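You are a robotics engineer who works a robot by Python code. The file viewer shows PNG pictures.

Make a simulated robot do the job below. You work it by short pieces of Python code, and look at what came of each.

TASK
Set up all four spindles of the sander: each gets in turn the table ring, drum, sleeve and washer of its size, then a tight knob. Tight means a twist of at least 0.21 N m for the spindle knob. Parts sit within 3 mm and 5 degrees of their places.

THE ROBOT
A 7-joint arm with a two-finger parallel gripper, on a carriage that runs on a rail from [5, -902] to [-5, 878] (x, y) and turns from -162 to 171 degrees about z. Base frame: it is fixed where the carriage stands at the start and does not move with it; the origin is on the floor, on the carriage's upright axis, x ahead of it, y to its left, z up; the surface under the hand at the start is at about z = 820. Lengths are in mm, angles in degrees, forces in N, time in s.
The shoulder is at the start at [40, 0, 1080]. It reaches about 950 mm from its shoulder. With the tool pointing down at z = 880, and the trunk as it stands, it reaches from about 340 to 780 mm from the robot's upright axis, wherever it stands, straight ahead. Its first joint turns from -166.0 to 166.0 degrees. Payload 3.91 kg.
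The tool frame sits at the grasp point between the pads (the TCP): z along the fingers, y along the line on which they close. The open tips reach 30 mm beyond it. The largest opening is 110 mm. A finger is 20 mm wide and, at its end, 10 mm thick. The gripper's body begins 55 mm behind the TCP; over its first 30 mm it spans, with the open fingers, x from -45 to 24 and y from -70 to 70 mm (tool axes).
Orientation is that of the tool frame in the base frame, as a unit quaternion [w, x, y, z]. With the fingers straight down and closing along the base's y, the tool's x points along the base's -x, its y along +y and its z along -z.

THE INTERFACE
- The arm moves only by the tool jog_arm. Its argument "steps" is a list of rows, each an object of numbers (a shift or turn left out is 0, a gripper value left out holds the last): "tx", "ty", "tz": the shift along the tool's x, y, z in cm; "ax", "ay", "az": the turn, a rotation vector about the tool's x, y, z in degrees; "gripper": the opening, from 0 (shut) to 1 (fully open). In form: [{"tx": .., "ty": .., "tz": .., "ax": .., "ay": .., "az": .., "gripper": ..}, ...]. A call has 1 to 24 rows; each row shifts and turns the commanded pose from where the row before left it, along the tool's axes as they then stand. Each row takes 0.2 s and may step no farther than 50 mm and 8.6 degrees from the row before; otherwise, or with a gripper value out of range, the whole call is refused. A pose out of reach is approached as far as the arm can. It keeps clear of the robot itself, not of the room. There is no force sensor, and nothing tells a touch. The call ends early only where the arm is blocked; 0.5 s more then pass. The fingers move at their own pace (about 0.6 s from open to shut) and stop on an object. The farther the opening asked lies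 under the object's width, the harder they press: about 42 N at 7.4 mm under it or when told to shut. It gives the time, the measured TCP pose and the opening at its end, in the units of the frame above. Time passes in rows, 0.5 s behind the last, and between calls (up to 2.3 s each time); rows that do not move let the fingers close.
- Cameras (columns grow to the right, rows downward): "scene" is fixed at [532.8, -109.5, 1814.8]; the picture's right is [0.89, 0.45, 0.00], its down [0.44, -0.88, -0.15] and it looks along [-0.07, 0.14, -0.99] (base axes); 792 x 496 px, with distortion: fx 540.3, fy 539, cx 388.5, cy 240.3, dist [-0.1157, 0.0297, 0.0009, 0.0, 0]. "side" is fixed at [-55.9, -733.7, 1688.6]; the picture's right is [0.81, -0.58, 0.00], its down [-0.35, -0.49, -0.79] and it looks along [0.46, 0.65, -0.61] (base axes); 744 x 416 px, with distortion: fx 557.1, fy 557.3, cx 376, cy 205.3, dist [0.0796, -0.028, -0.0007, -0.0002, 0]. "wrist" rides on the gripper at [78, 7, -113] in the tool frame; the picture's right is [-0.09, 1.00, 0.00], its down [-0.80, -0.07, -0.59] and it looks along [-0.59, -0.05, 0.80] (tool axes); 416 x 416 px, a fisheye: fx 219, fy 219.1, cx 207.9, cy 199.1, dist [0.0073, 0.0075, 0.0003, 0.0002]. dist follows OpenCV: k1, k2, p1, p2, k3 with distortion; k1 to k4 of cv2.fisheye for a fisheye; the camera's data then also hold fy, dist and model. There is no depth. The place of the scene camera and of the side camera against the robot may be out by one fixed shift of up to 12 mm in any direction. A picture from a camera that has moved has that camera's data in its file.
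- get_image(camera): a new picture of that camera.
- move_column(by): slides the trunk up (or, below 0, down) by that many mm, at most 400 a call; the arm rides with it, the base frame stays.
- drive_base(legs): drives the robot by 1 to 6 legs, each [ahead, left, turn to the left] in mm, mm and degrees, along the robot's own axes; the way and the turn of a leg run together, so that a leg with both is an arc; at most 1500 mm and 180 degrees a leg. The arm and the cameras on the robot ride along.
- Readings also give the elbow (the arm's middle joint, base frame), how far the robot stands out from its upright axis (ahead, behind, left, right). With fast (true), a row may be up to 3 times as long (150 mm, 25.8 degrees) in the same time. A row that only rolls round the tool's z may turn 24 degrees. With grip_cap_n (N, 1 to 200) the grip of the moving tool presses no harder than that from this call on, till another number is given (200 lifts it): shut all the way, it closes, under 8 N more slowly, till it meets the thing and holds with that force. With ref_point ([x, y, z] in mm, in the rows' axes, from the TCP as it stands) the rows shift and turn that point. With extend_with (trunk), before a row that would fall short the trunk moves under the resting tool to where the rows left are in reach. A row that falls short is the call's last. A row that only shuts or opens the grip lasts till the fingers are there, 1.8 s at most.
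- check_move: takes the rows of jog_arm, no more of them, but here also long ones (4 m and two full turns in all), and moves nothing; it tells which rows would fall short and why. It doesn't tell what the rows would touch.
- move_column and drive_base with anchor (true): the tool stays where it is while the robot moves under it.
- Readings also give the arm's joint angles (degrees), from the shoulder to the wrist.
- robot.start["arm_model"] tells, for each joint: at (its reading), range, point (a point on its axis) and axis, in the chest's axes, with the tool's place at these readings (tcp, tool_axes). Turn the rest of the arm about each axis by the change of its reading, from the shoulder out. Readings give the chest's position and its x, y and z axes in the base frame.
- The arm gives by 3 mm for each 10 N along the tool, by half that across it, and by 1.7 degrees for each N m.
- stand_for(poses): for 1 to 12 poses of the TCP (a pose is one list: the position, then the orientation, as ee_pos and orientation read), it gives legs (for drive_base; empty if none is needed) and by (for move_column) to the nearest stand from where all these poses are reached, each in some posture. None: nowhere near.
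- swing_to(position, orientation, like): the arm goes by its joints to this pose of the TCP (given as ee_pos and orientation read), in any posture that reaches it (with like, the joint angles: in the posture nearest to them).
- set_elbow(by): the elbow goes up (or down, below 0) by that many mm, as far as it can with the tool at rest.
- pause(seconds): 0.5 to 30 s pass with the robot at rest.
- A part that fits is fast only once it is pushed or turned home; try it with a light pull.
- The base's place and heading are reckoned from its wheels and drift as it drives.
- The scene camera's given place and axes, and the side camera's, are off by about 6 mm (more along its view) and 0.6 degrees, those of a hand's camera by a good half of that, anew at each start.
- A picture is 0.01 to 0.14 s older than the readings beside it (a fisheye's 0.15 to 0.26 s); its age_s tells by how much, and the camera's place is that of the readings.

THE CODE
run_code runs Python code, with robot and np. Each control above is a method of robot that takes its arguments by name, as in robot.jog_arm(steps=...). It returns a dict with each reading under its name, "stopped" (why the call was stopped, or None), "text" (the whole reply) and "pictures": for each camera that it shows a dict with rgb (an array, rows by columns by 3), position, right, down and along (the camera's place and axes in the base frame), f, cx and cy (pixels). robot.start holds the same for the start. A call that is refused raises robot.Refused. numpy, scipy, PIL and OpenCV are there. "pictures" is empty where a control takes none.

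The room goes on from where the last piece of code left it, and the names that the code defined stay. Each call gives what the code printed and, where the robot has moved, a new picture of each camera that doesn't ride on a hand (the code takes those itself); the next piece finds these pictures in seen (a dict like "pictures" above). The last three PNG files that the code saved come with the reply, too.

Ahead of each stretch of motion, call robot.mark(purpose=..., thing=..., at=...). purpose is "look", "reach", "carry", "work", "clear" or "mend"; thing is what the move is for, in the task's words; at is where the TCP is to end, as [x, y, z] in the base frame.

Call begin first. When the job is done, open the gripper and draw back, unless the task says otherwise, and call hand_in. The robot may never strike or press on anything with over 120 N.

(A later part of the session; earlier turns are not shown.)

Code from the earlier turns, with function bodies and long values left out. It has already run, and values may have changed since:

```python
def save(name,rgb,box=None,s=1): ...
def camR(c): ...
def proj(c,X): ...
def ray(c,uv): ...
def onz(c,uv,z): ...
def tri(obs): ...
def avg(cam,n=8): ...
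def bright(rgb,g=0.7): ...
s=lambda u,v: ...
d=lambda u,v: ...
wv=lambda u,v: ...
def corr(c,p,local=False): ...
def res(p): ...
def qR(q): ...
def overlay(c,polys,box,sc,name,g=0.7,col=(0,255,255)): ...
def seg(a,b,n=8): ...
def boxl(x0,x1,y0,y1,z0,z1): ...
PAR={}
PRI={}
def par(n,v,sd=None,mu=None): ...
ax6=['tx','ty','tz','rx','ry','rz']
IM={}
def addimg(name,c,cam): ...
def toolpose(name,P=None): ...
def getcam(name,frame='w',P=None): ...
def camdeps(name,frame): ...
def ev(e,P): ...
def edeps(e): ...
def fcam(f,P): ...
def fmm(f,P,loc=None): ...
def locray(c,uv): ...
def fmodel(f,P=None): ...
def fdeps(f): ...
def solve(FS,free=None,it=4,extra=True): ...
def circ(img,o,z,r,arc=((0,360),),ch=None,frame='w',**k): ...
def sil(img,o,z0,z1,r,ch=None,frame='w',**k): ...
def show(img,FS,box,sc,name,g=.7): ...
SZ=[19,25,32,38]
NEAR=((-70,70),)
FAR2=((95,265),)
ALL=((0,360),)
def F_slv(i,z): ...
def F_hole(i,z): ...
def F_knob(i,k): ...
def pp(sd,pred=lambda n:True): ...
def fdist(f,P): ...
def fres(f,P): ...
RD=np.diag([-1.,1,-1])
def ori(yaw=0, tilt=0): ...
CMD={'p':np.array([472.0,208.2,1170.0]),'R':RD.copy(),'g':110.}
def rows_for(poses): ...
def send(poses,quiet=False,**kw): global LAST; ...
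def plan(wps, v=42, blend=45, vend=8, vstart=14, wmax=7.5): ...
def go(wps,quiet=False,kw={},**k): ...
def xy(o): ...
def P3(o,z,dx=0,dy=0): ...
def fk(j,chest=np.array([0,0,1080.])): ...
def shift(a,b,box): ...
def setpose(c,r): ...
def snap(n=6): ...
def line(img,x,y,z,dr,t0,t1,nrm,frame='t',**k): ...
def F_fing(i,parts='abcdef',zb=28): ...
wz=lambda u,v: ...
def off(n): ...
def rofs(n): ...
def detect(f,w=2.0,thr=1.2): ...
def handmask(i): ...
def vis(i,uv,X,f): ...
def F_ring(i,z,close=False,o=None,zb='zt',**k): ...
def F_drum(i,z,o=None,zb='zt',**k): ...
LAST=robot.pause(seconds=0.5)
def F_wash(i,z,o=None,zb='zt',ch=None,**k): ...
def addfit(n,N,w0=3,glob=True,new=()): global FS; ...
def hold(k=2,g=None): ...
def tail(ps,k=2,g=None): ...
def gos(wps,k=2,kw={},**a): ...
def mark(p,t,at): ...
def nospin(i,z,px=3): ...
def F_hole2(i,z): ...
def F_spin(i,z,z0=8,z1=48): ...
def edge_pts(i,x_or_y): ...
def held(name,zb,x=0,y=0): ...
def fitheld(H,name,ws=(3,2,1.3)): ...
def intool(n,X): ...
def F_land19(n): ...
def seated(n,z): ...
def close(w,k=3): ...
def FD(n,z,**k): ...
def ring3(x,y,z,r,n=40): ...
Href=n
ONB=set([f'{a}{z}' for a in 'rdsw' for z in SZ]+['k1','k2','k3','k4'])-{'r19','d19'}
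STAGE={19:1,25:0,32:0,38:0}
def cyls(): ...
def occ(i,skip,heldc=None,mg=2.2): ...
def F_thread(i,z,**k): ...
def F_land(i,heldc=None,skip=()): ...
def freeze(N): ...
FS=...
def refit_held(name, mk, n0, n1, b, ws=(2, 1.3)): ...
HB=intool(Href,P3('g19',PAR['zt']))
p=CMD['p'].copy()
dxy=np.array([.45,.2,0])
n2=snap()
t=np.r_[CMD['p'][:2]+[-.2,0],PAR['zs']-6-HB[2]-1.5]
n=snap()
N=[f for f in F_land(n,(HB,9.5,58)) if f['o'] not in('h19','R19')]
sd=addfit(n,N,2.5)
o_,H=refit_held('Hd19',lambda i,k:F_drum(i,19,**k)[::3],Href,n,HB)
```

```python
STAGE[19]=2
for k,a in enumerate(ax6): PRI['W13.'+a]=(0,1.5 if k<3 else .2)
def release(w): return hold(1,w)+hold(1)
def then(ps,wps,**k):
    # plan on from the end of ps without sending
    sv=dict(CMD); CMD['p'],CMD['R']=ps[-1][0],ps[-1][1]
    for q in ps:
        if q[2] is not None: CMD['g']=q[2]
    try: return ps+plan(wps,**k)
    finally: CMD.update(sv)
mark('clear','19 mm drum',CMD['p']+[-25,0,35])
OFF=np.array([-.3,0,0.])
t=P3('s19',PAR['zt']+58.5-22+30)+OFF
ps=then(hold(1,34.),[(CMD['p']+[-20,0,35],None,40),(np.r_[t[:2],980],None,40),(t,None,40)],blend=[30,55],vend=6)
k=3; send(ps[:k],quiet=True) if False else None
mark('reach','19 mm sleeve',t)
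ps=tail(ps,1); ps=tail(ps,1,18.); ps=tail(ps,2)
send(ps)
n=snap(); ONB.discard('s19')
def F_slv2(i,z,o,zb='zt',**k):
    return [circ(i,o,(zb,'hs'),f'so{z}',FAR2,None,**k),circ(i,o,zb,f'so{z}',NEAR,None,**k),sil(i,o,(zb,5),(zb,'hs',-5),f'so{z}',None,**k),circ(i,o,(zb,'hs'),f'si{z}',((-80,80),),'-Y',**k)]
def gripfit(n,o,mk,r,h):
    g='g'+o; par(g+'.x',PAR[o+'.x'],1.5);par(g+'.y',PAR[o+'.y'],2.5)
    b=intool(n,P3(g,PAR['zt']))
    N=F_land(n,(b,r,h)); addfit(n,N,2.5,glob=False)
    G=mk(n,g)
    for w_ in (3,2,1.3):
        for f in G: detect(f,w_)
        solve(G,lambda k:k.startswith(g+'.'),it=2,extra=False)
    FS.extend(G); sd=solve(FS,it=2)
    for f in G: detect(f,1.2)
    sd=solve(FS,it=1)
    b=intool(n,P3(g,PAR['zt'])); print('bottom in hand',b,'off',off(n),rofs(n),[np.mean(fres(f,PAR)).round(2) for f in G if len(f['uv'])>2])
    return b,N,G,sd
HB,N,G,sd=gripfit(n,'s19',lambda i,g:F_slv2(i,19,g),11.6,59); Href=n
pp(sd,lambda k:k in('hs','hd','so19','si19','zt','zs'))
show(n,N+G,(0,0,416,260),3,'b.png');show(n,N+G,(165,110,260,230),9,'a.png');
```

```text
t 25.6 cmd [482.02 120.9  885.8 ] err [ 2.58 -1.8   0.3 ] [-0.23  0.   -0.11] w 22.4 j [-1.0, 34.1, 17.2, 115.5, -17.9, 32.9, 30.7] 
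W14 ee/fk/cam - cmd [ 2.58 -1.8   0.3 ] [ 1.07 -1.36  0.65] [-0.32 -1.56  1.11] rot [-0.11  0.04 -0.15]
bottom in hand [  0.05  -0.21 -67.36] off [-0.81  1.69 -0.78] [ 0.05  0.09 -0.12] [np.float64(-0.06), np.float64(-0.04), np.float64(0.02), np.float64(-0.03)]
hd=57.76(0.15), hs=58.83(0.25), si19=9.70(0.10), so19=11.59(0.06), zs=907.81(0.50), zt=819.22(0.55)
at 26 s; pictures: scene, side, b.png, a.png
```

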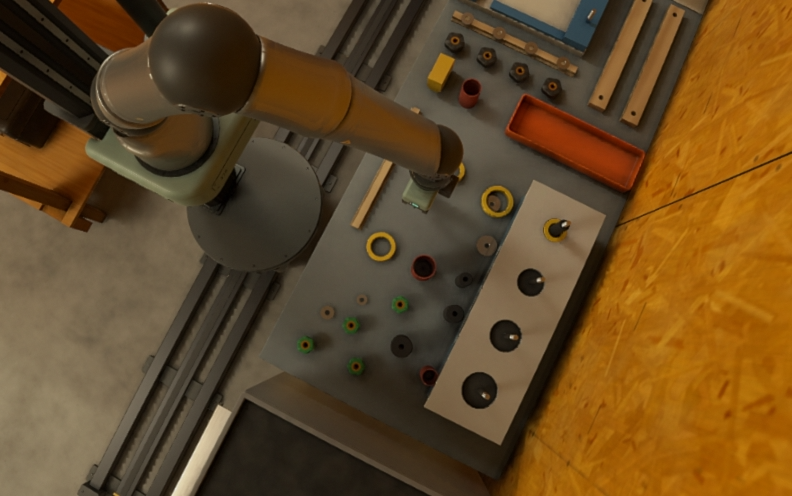

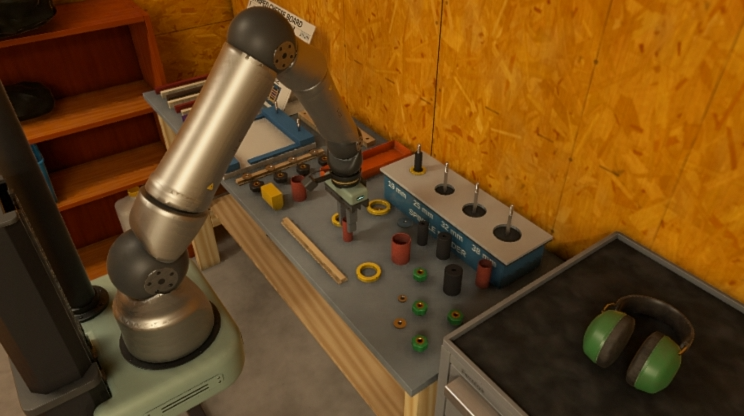

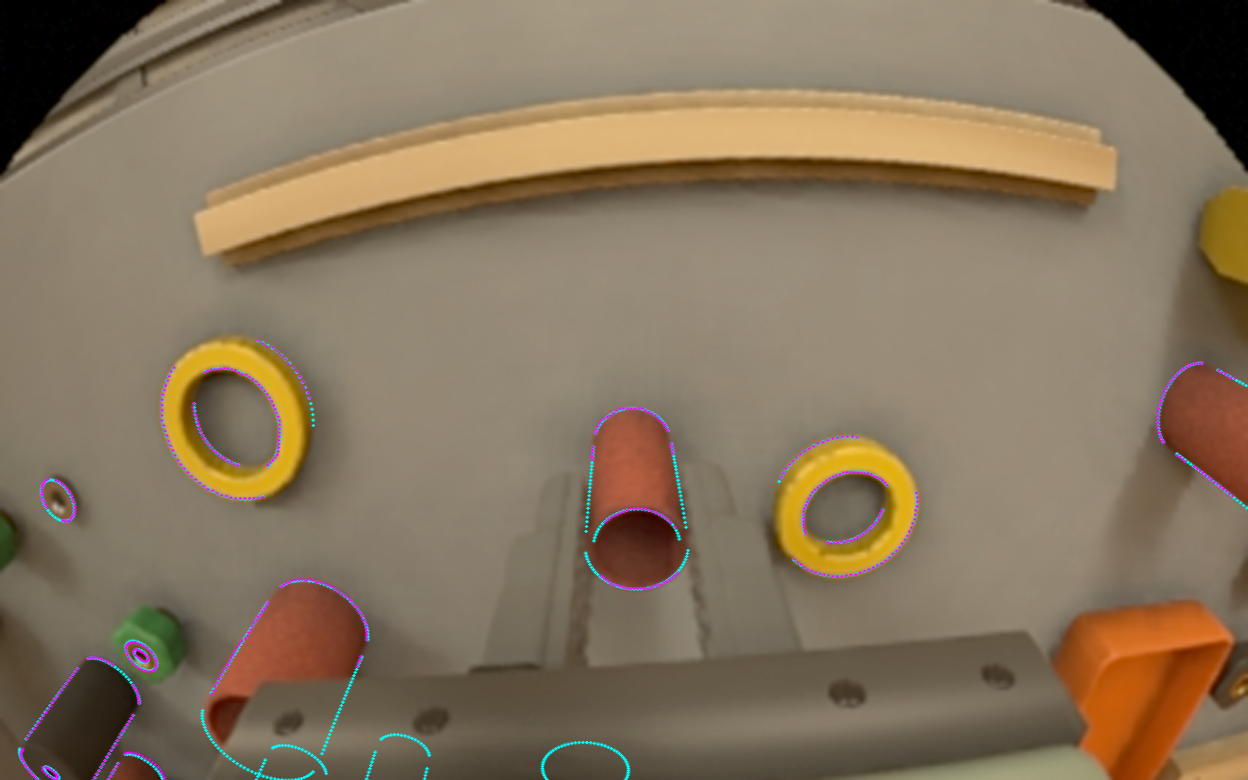

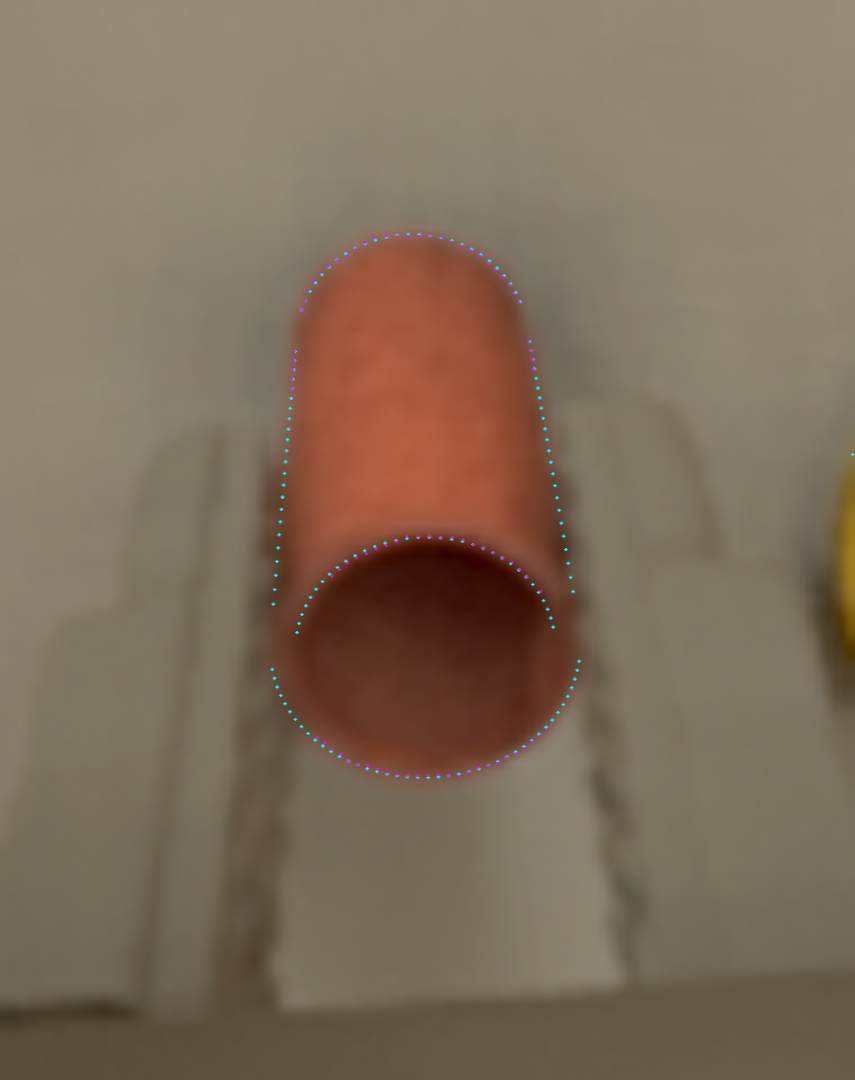

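```python
OFF=np.array([.5,.7,-.3])
t=P3('h19',PAR['zs']-6+58+4)-HB+OFF
mark('carry','19 mm sleeve',P3('h19',PAR['zs']-6)-HB)
gos([(CMD['p']+[10,2,155],),(t+[0,0,52],),(t,)],blend=[100,22],vend=5)
n=snap()
N=F_land(n,(HB,11.6,59))
N+=[circ(n,'R19',('zs',-6,'hr'),'ri19',((-60,60),),'-Y')]
sd=addfit(n,N,2.5)
par('D19.x',PAR['h19.x'],.5);par('D19.y',PAR['h19.y'],.5)
Dd=[sil(n,'D19',('zs',22),('zs',42),'rd19','-Y',mask=occ(n,['sp19','st19'],(HB,11.6,59),1.2))]
for f in Dd: detect(f,2)
print(solve(Dd,lambda k:k[:3]=='D19'),xy('D19')-xy('h19'),xy('R19')-xy('h19'))
o_,H=refit_held('Hs19',lambda i,k:F_slv2(i,19,**k),Href,n,HB)
print('HB',HB,'drum top in hand',intool(n,P3('h19',PAR['zs']+52)),off(n),rofs(n))
show(n,N+H,(0,0,416,260),3,'b.png');show(n,N+H+Dd,(165,90,260,210),9,'a.png');
```

```text
t 28.7 cmd [ 715.09  147.63 1030.88] err [ 0.51 -0.93  1.12] [-0.23  0.   -0.11] w 22.4 j [-4.8, 55.3, 19.0, 47.2, -15.9, 79.4, 19.1] 
W15 ee/fk/cam - cmd [ 0.51 -0.93  1.12] [ 0.16 -1.06  1.12] [-1.79 -0.64  1.04] rot [-0.12  0.03 -0.17]
{'D19.x': np.float64(0.4754795423771218), 'D19.y': np.float64(0.1791199984806722)} [-0.29  0.16] [0.31 0.08]
Hs19.a=-0.45(0.14), Hs19.b=-0.08(0.14), Hs19.x=0.12(0.15), Hs19.y=-0.37(0.08), Hs19.z=-67.48(0.25)
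Hs19.a=-0.33(0.14), Hs19.b=0.21(0.14), Hs19.x=-0.18(0.15), Hs19.y=-0.25(0.09), Hs19.z=-67.39(0.25)
HB [  0.05  -0.21 -67.36] drum top in hand [  0.02  -0.01 -72.45] [ 0.26  0.73 -1.34] [-0.16  0.12 -0.22]
at 29 s; pictures: scene, side, b.png, a.png
```

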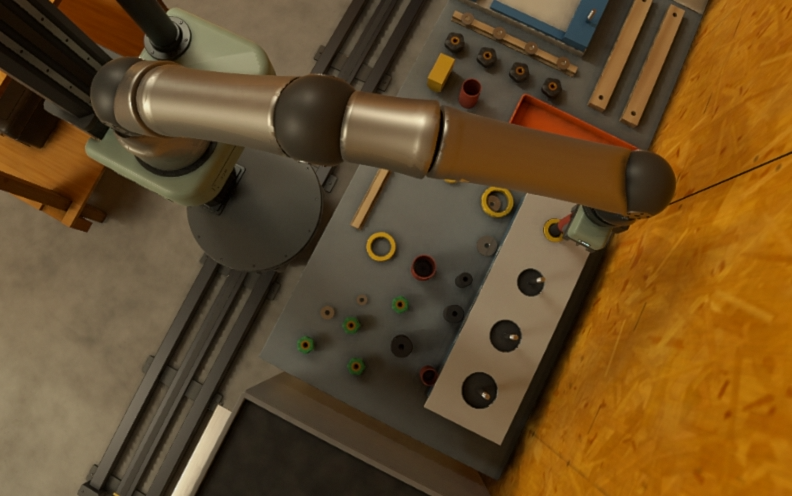

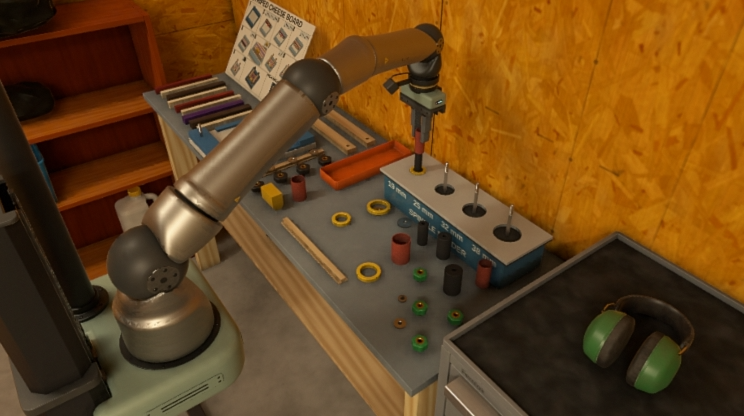

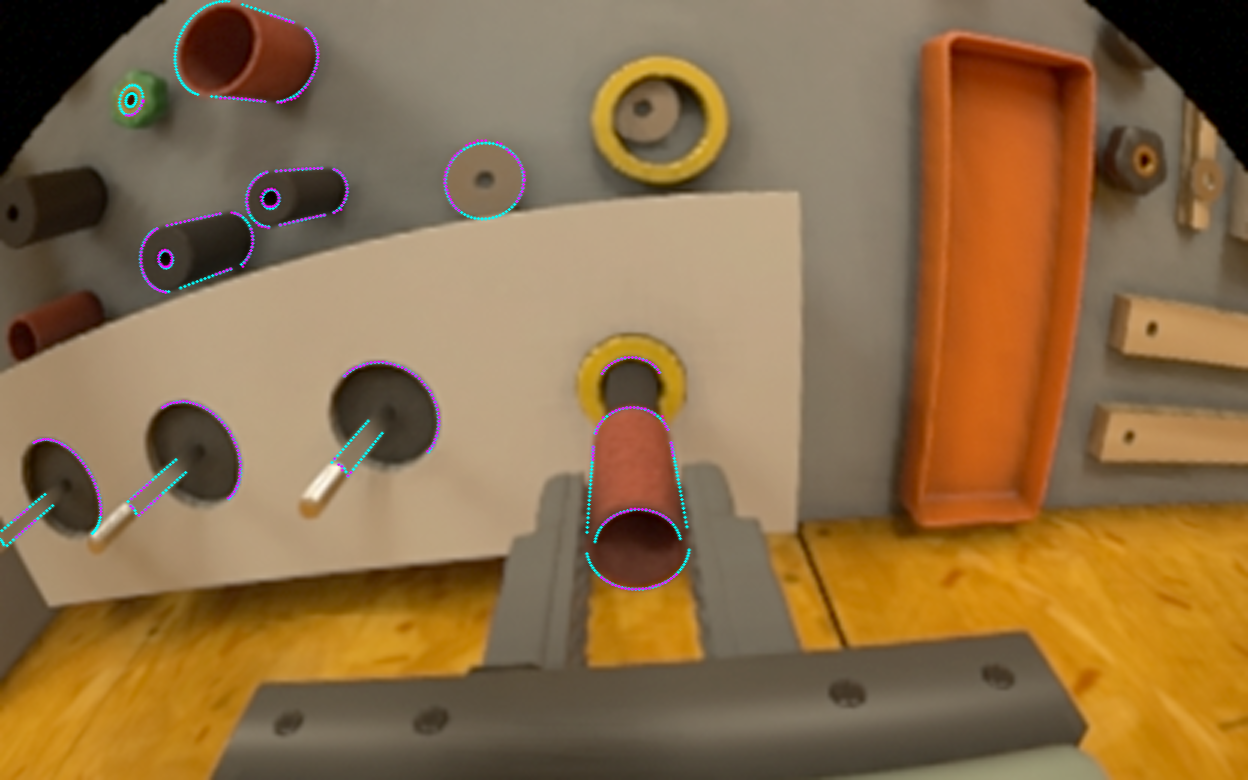

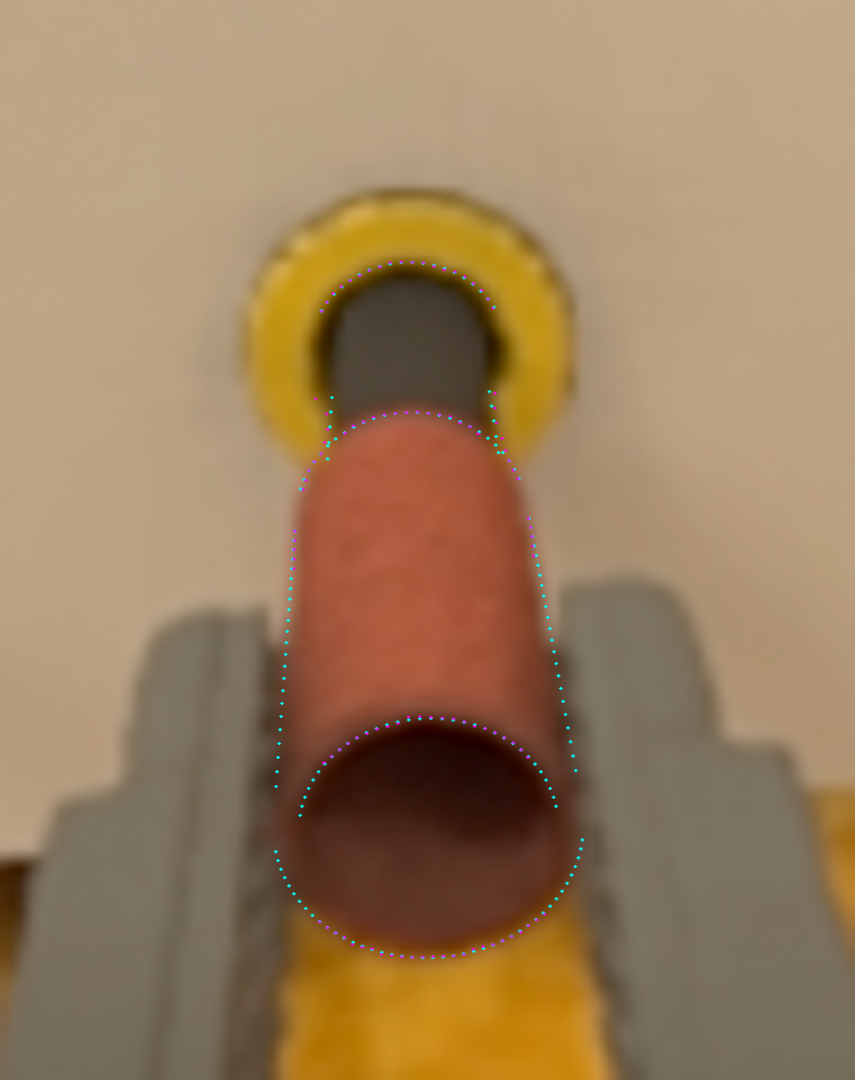

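```python
def zerr(r=None):
    r=r or LAST; return .5*(r['ee_pos'][2]+fk(r['joint angles'],np.array([0,0,r['chest position'][2]-1.0]))[0][2])-CMD['p'][2]
def start_on(dxy,gap,depth=10):
    p=CMD['p'].copy(); R=CMD['R']; d3=np.r_[dxy,0]
    send([(p+d3+[0,0,-z],R,None) for z in (gap*.5,gap+1.5,gap+5.5,gap+depth)])
    return zerr()
e=start_on([0,.25],5.1); n2=snap()
o_,H=refit_held('Hs19',lambda i,k:F_slv2(i,19,**k),n,n2,HB); print(e)
if e<3 and np.abs(o_[1]-o_[0]).max()<1:
    t=np.r_[CMD['p'][:2],PAR['zs']-6-HB[2]-2.2]
    gos([(t,)],v=14,vend=3,k=2)
    n=snap(); N=F_land(n,(HB,11.6,59)); sd=addfit(n,N,2.5)
    print('HB',HB,'floor in hand',intool(n,P3('h19',PAR['zs']-6)),off(n),rofs(n))
    H=[dict(f,img=n,uv=np.zeros((0,2))) for f in H]
    show(n,N+H,(165,110,260,230),9,'a.png')
else: show(n2,H,(165,90,260,210),9,'a.png')
```

```text
t 29.9 cmd [ 715.09  147.88 1015.78] err [ 0.71 -0.48 -0.58] [ 0.    0.11 -0.23] w 22.4 j [-4.8, 56.2, 18.8, 48.1, -16.0, 77.8, 19.3] 
W16 ee/fk/cam - cmd [ 0.71 -0.48 -0.58] [ 1.15 -0.88 -0.27] [-0.72 -0.14 -0.25] rot [-0.08  0.2  -0.23]
Hs19.a=-0.33(0.14), Hs19.b=0.21(0.14), Hs19.x=-0.18(0.15), Hs19.y=-0.25(0.09), Hs19.z=-67.39(0.25)
Hs19.a=-0.25(0.14), Hs19.b=0.19(0.14), Hs19.x=-0.17(0.15), Hs19.y=-0.24(0.09), Hs19.z=-67.28(0.25)
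-0.4223327236644536
t 31.4 cmd [715.09 147.88 966.93] err [ 0.01 -1.48  2.77] [ 0.11  0.11 -0.23] w 22.4 j [-4.5, 58.1, 18.1, 51.9, -16.1, 72.0, 19.6] 
W17 ee/fk/cam - cmd [ 0.01 -1.48  2.77] [ 1.54 -1.89  2.67] [-1.51 -1.68  2.75] rot [ 0.04  0.14 -0.17]
HB [  0.05  -0.21 -67.36] floor in hand [ -0.64   0.34 -67.25] [-0.39  1.57 -2.17] [ 0.02  0.13 -0.19]
at 31 s; pictures: scene, side, a.png
```

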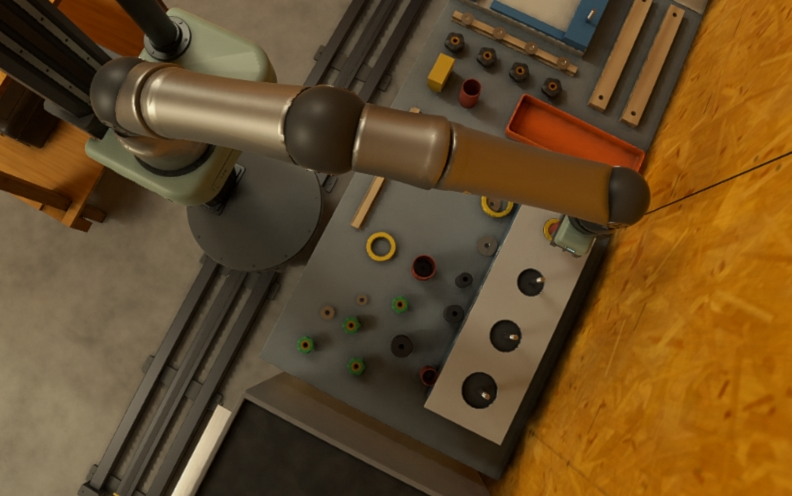

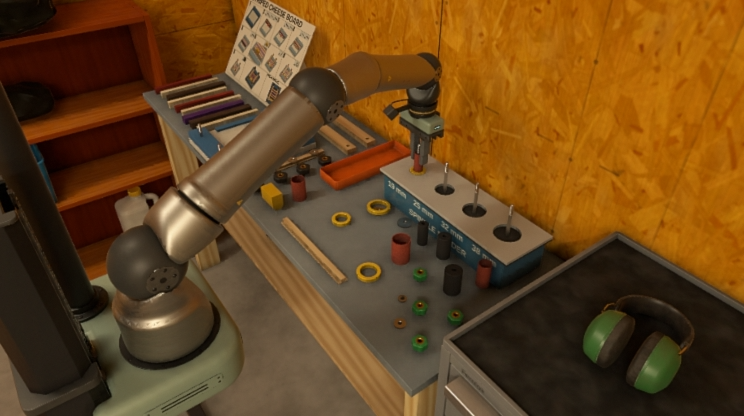

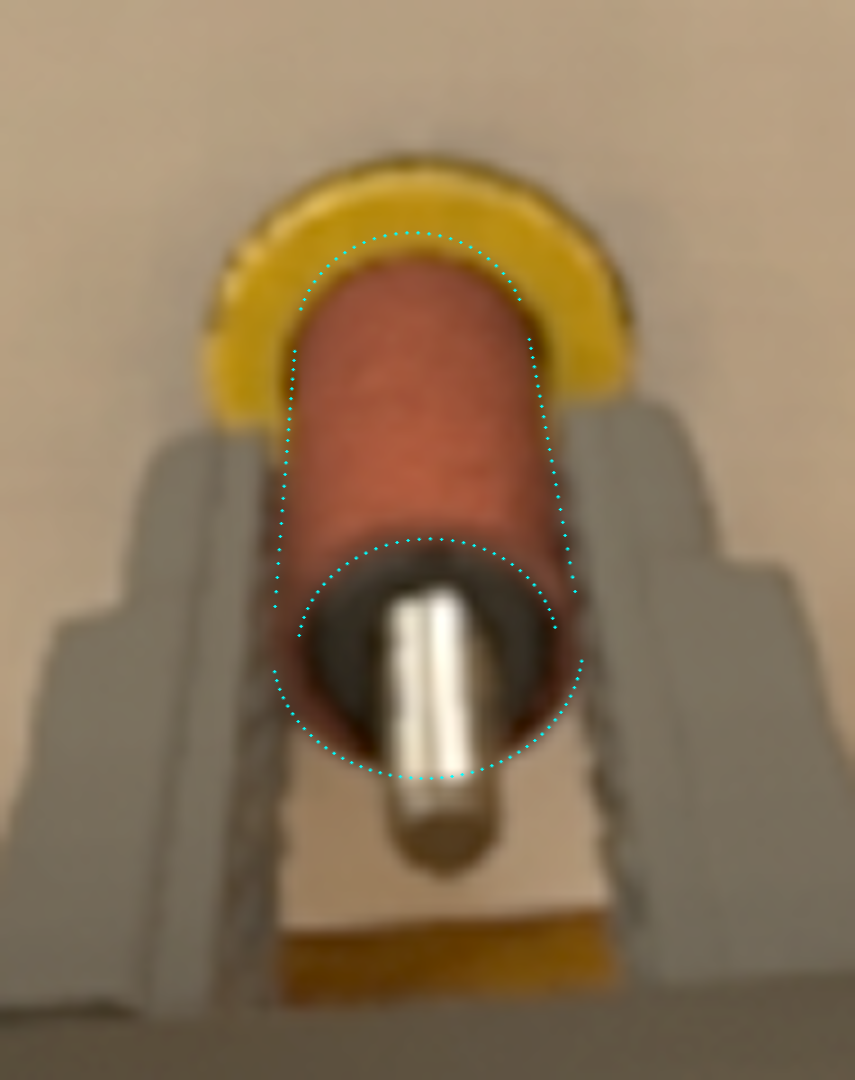

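```python
STAGE[19]=3
def send_marked(ps,k,m1,m2):
    mark(*m1); send(ps[:k],quiet=True); mark(*m2); return send(ps[k:])
t=P3('w19',PAR['zt']+30-.6)+np.array([0,-.3,0])
mark('reach','19 mm washer',t)
ps=then(hold(1,38.),[(CMD['p']+[-20,0,35],None,38),(np.r_[t[:2]+[6,6],965],None,30),(t,None,30)],blend=[30,60],vend=2.5)
ps=tail(ps,2)
send(ps)
n=snap()
N=F_land(n,skip=['w19']); sd=addfit(n,N,2.5)
Wf=F_wash(n,19,ch='+R')+[circ(n,'w19',('zt','hw'),'rwb',((-90,90),),'-Y')]
par('rwb',4.4,1)
for w_ in (2.5,1.3):
    for f in Wf: detect(f,w_)
    solve(Wf,lambda k:k[:4] in('w19.','rwb'),extra=False)
FS+=Wf; sd=solve(FS,it=2); pp(sd,lambda k:k in('hw','rw19','rwb','zt','zs'))
print('washer in hand',intool(n,P3('w19',PAR['zt'])),off(n),rofs(n))
show(n,N+Wf,(0,0,416,260),3,'b.png');save('a.png',bright(IM[n]['rgb']),(110,120,260,230),8)
```

```text
t 35.4 cmd [ 468.64 -108.96  848.5 ] err [-0.24 -0.44  2.  ] [ 0.   -0.23 -0.23] w 30.2 j [25.3, 36.8, 13.2, 118.9, -18.1, 26.1, 1.9] 
W18 ee/fk/cam - cmd [-0.24 -0.44  2.  ] [-1.06  0.61  0.51] [-3.02  1.05  2.72] rot [-0.02 -0.1  -0.18]
hw=2.94(0.21), rw19=9.49(0.06), rwb=4.66(0.09), zs=907.93(0.47), zt=819.18(0.50)
washer in hand [  0.94   0.24 -30.36] [ 1.09 -0.24 -1.04] [-0.02 -0.09 -0.19]
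at 35 s; pictures: scene, side, b.png, a.png
```

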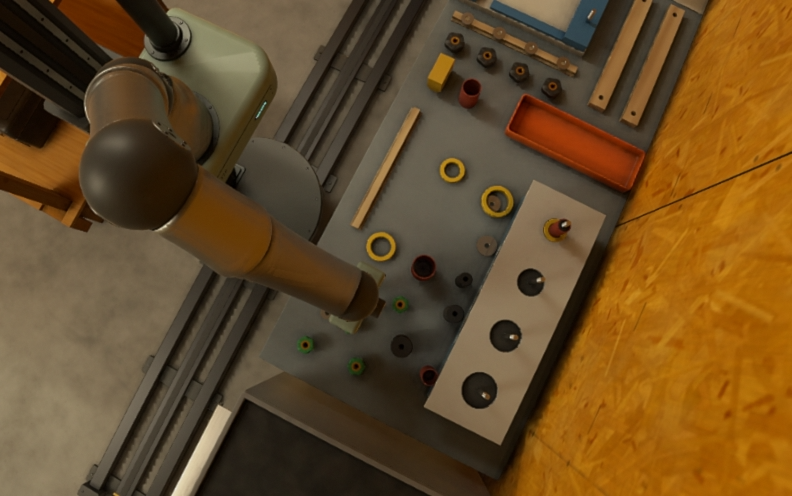

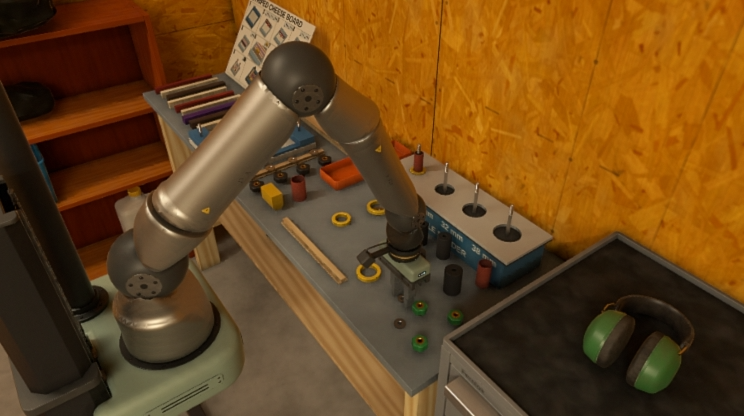

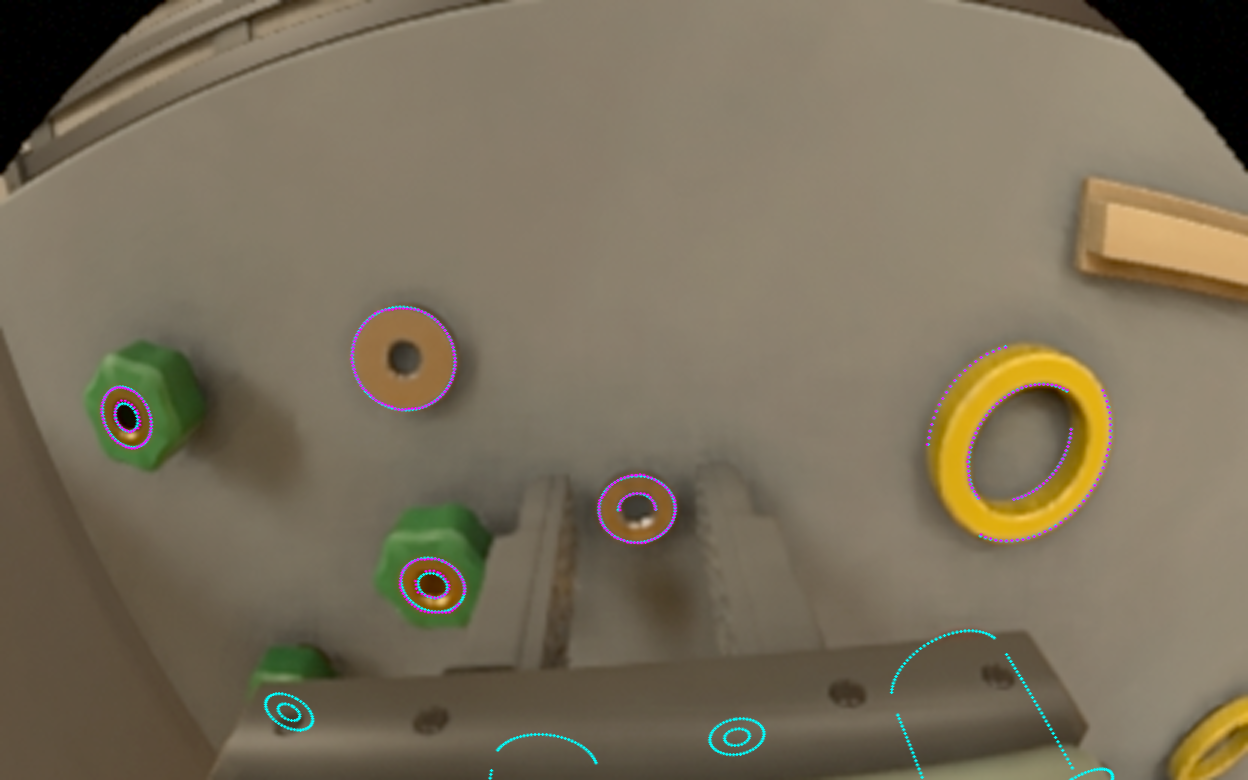

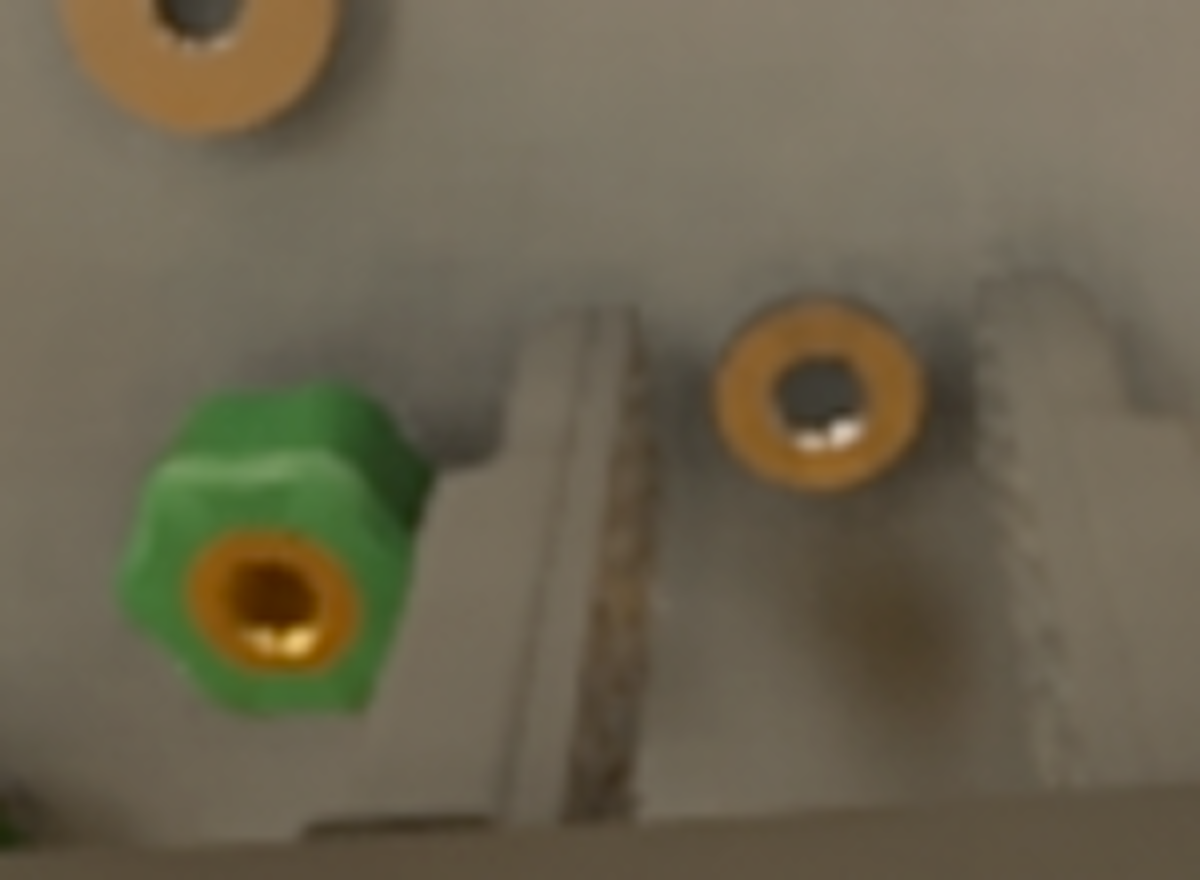

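```python
send(hold(1,15.)+hold(1))
n=snap(); ONB.discard('w19')
def F_wash2(i,z,o,zb='zt',**k): return [circ(i,o,(zb,'hw'),f'rw{z}',ALL,None,sd=.35,**k),circ(i,o,(zb,'hw'),'rwb',((-90,90),),'-Y',**k)]
HB,N,G,sd=gripfit(n,'w19',lambda i,g:F_wash2(i,19,g),9.5,3); Href=n
show(n,N+G,(165,130,260,210),10,'a.png');
```

```text
t 36.2 cmd [ 468.64 -108.96  848.5 ] err [-0.14  0.06  2.  ] [ 0.   -0.23 -0.23] w 17.6 j [25.3, 36.8, 13.2, 118.9, -18.1, 26.1, 1.9] 
W19 ee/fk/cam - cmd [-0.14  0.06  2.  ] [-1.06  0.61  0.41] [-2.91  1.6   2.73] rot [-0.01 -0.11 -0.18]
bottom in hand [  0.73   0.01 -30.42] off [ 0.98 -0.77 -1.1 ] [-0.01 -0.09 -0.17] [np.float64(0.07), np.float64(-0.13)]
at 36 s; pictures: scene, side, a.png
```

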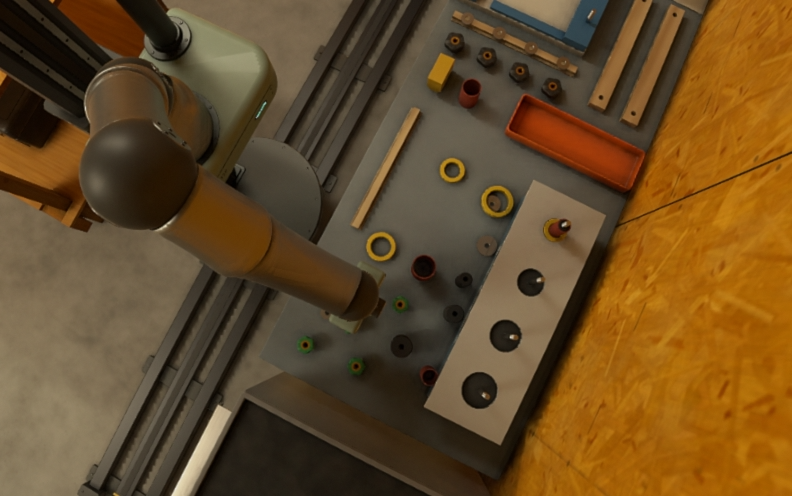

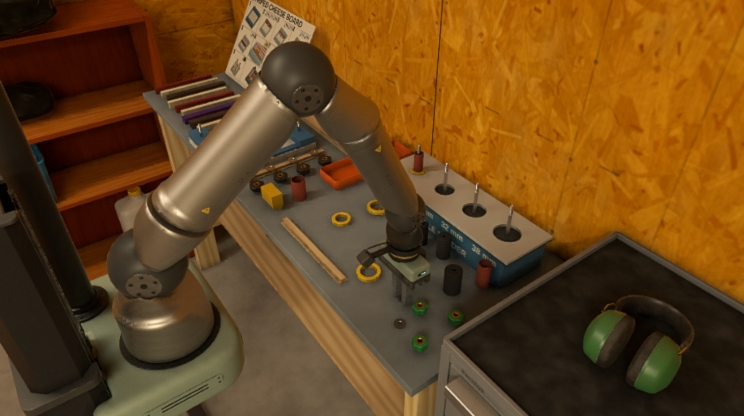

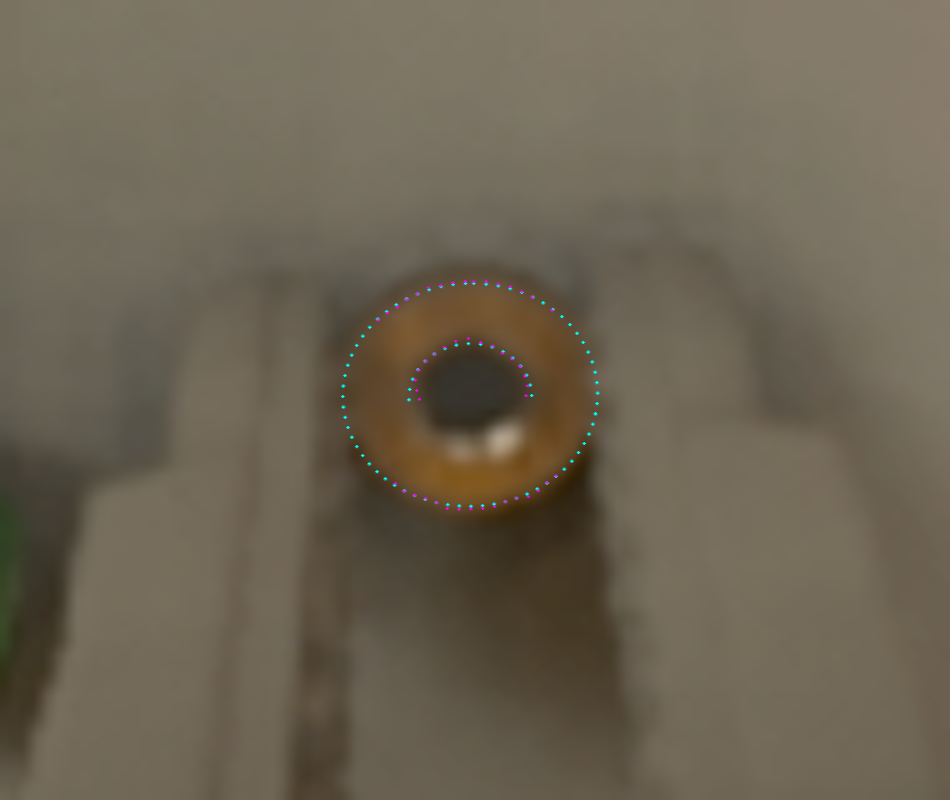

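```python
OFF=np.array([.5,.8,-.6])
t=P3('h19',PAR['zs']+77+4)-HB+OFF
mark('carry','19 mm washer',P3('h19',PAR['zs']+52)-HB)
gos([(CMD['p']+[8,8,150],),(t+[0,0,26],),(t,)],blend=[100,22],vend=5)
n=snap()
N=F_land(n,(HB,9.5,3))
N+=[circ(n,'R19',('zs',-6,'hr'),'ri19',((-60,60),),'-Y',sd=.6)]
sd=addfit(n,N[:-1],2.5)
o_,H=refit_held('Hw19',lambda i,k:F_wash2(i,19,**k),Href,n,HB)
print('HB',HB,'tip in hand',intool(n,P3('h19',PAR['zs']+77)),off(n),rofs(n))
show(n,N+H,(0,0,416,260),3,'b.png');show(n,N+H,(165,100,260,200),10,'a.png');
```

```text
t 39.7 cmd [ 714.45  147.44 1018.75] err [-0.95 -0.64 -2.25] [ 0.   -0.23 -0.23] w 17.6 j [-4.5, 55.4, 19.2, 49.4, -16.2, 77.1, 19.5] 
W20 ee/fk/cam - cmd [-0.95 -0.64 -2.25] [-0.44 -0.08 -1.99] [-2.46 -0.52 -0.85] rot [-0.01 -0.13 -0.15]
Hw19.a=-0.00(0.94), Hw19.b=-1.11(1.14), Hw19.x=0.82(0.20), Hw19.y=0.01(0.12), Hw19.z=-30.45(0.30)
Hw19.a=-0.21(0.93), Hw19.b=1.98(1.06), Hw19.x=0.63(0.21), Hw19.y=-0.06(0.16), Hw19.z=-30.46(0.30)
HB [  0.73   0.01 -30.42] tip in hand [  0.74  -0.33 -33.34] [0.62 0.41 0.56] [-0.1  -0.08 -0.14]
at 40 s; pictures: scene, side, b.png, a.png
```

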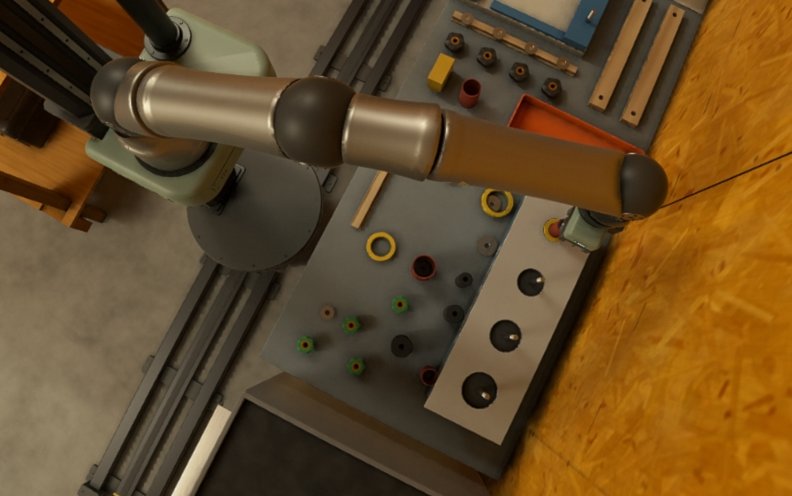

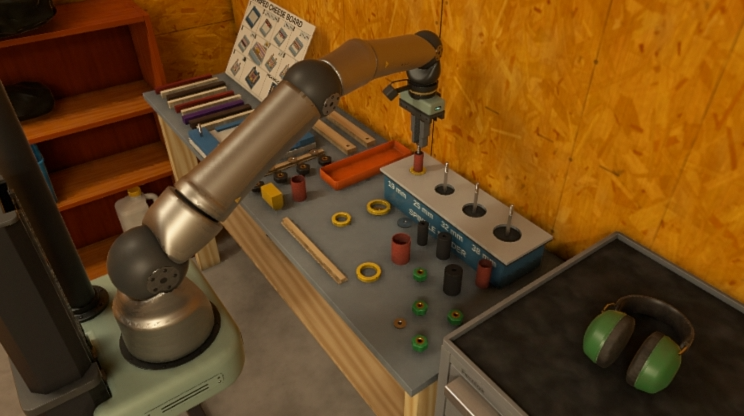

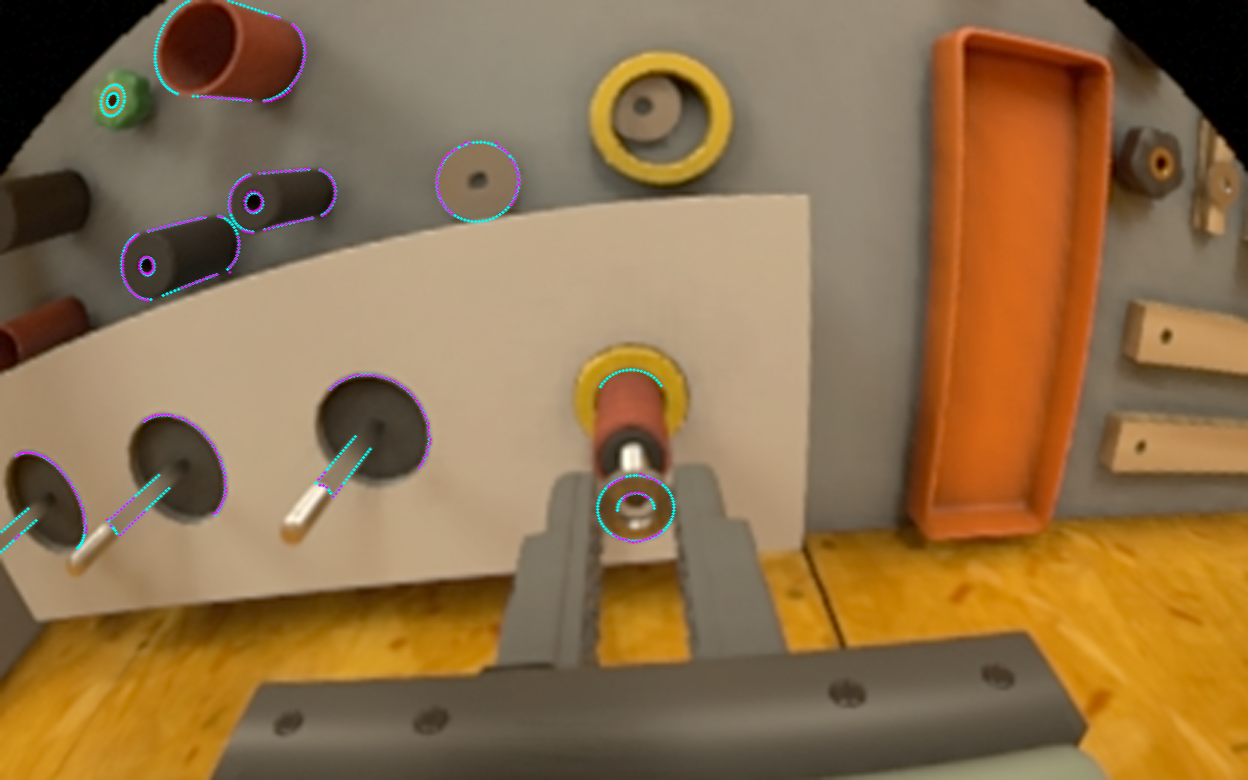

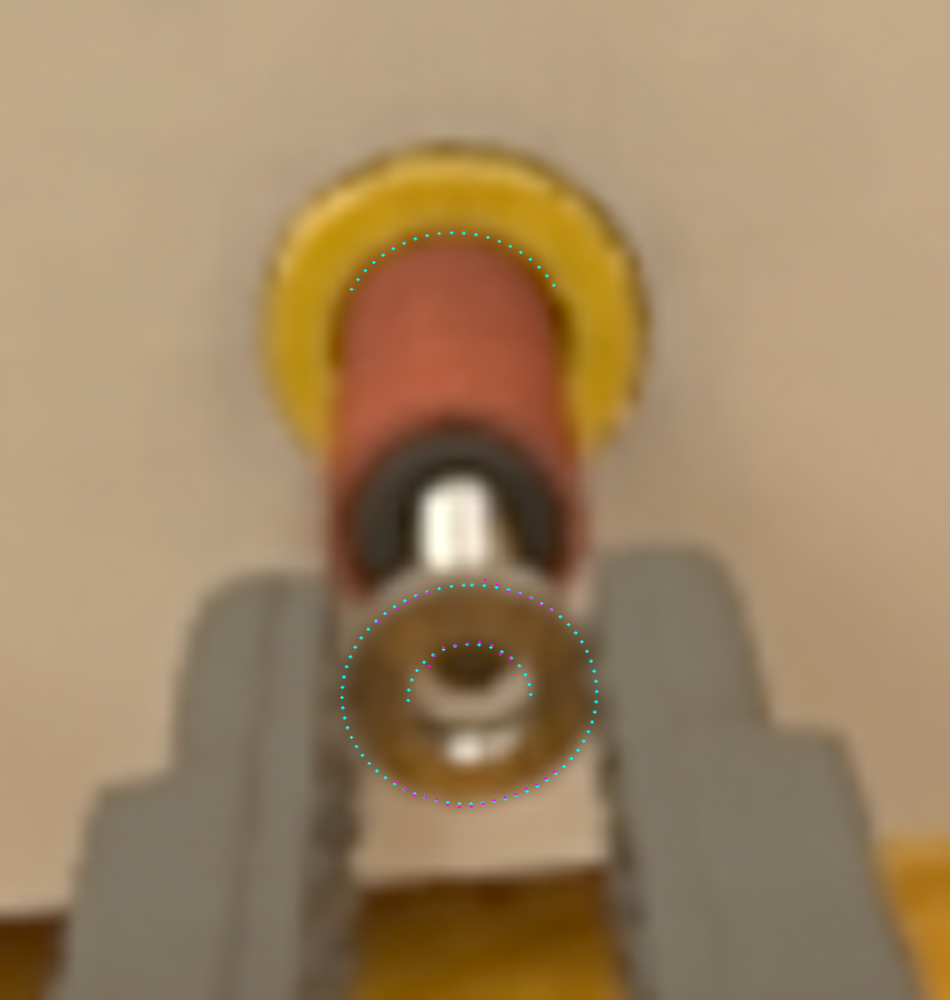

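```python
e=start_on([-.1,-.2],3,8); n2=snap()
o_,H=refit_held('Hw19',lambda i,k:F_wash2(i,19,**k)[:1],n,n2,HB); print(e)
show(n2,H,(165,110,260,210),10,'a.png')
if e<2.5 and np.abs(o_[1]-o_[0])[:3].max()<1:
    t=np.r_[CMD['p'][:2],PAR['zs']+52-HB[2]+.3]
    gos([(t,)],v=8,vend=3,k=1)
    n=snap(); N=F_land(n,(HB,9.5,3)); sd=addfit(n,N,2.5,glob=False)
    print('HB',HB,'drum top in hand',intool(n,P3('h19',PAR['zs']+52)),off(n),rofs(n))
    H=[dict(f,img=n,uv=np.zeros((0,2))) for f in H]
    show(n,N+H,(165,110,260,210),10,'b.png')
```

```text
t 40.8 cmd [ 714.35  147.24 1007.75] err [-0.65  0.56 -0.95] [ 0.   -0.23 -0.23] w 17.6 j [-4.4, 55.7, 19.1, 50.4, -16.2, 75.8, 19.6] 
W21 ee/fk/cam - cmd [-0.65  0.56 -0.95] [-0.5   0.17 -0.73] [-0.94 -1.59  0.09] rot [ 0.01 -0.12 -0.15]
Hw19.a=-0.10(0.95), Hw19.b=1.86(1.25), Hw19.x=0.59(0.21), Hw19.y=-0.14(0.22), Hw19.z=-30.44(0.30)
Hw19.a=0.07(0.98), Hw19.b=0.63(1.46), Hw19.x=0.45(0.21), Hw19.y=-0.26(0.23), Hw19.z=-30.43(0.30)
-0.8390477342609302
t 41.7 cmd [714.35 147.24 990.57] err [-0.45 -0.74  1.83] [ 0.   -0.34 -0.23] w 17.6 j [-3.3, 56.5, 21.4, 51.9, -18.5, 74.0, 20.8] 
W22 ee/fk/cam - cmd [-0.45 -0.74  1.83] [-0.67  0.45  1.29] [-1.98 -0.74  2.43] rot [ 0.01 -0.27 -0.19]
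HB [  0.73   0.01 -30.42] drum top in hand [  1.12  -0.22 -33.84] [ 0.98  0.33 -3.12] [-0.07 -0.2  -0.17]
at 42 s; pictures: scene, side, a.png, b.png
```

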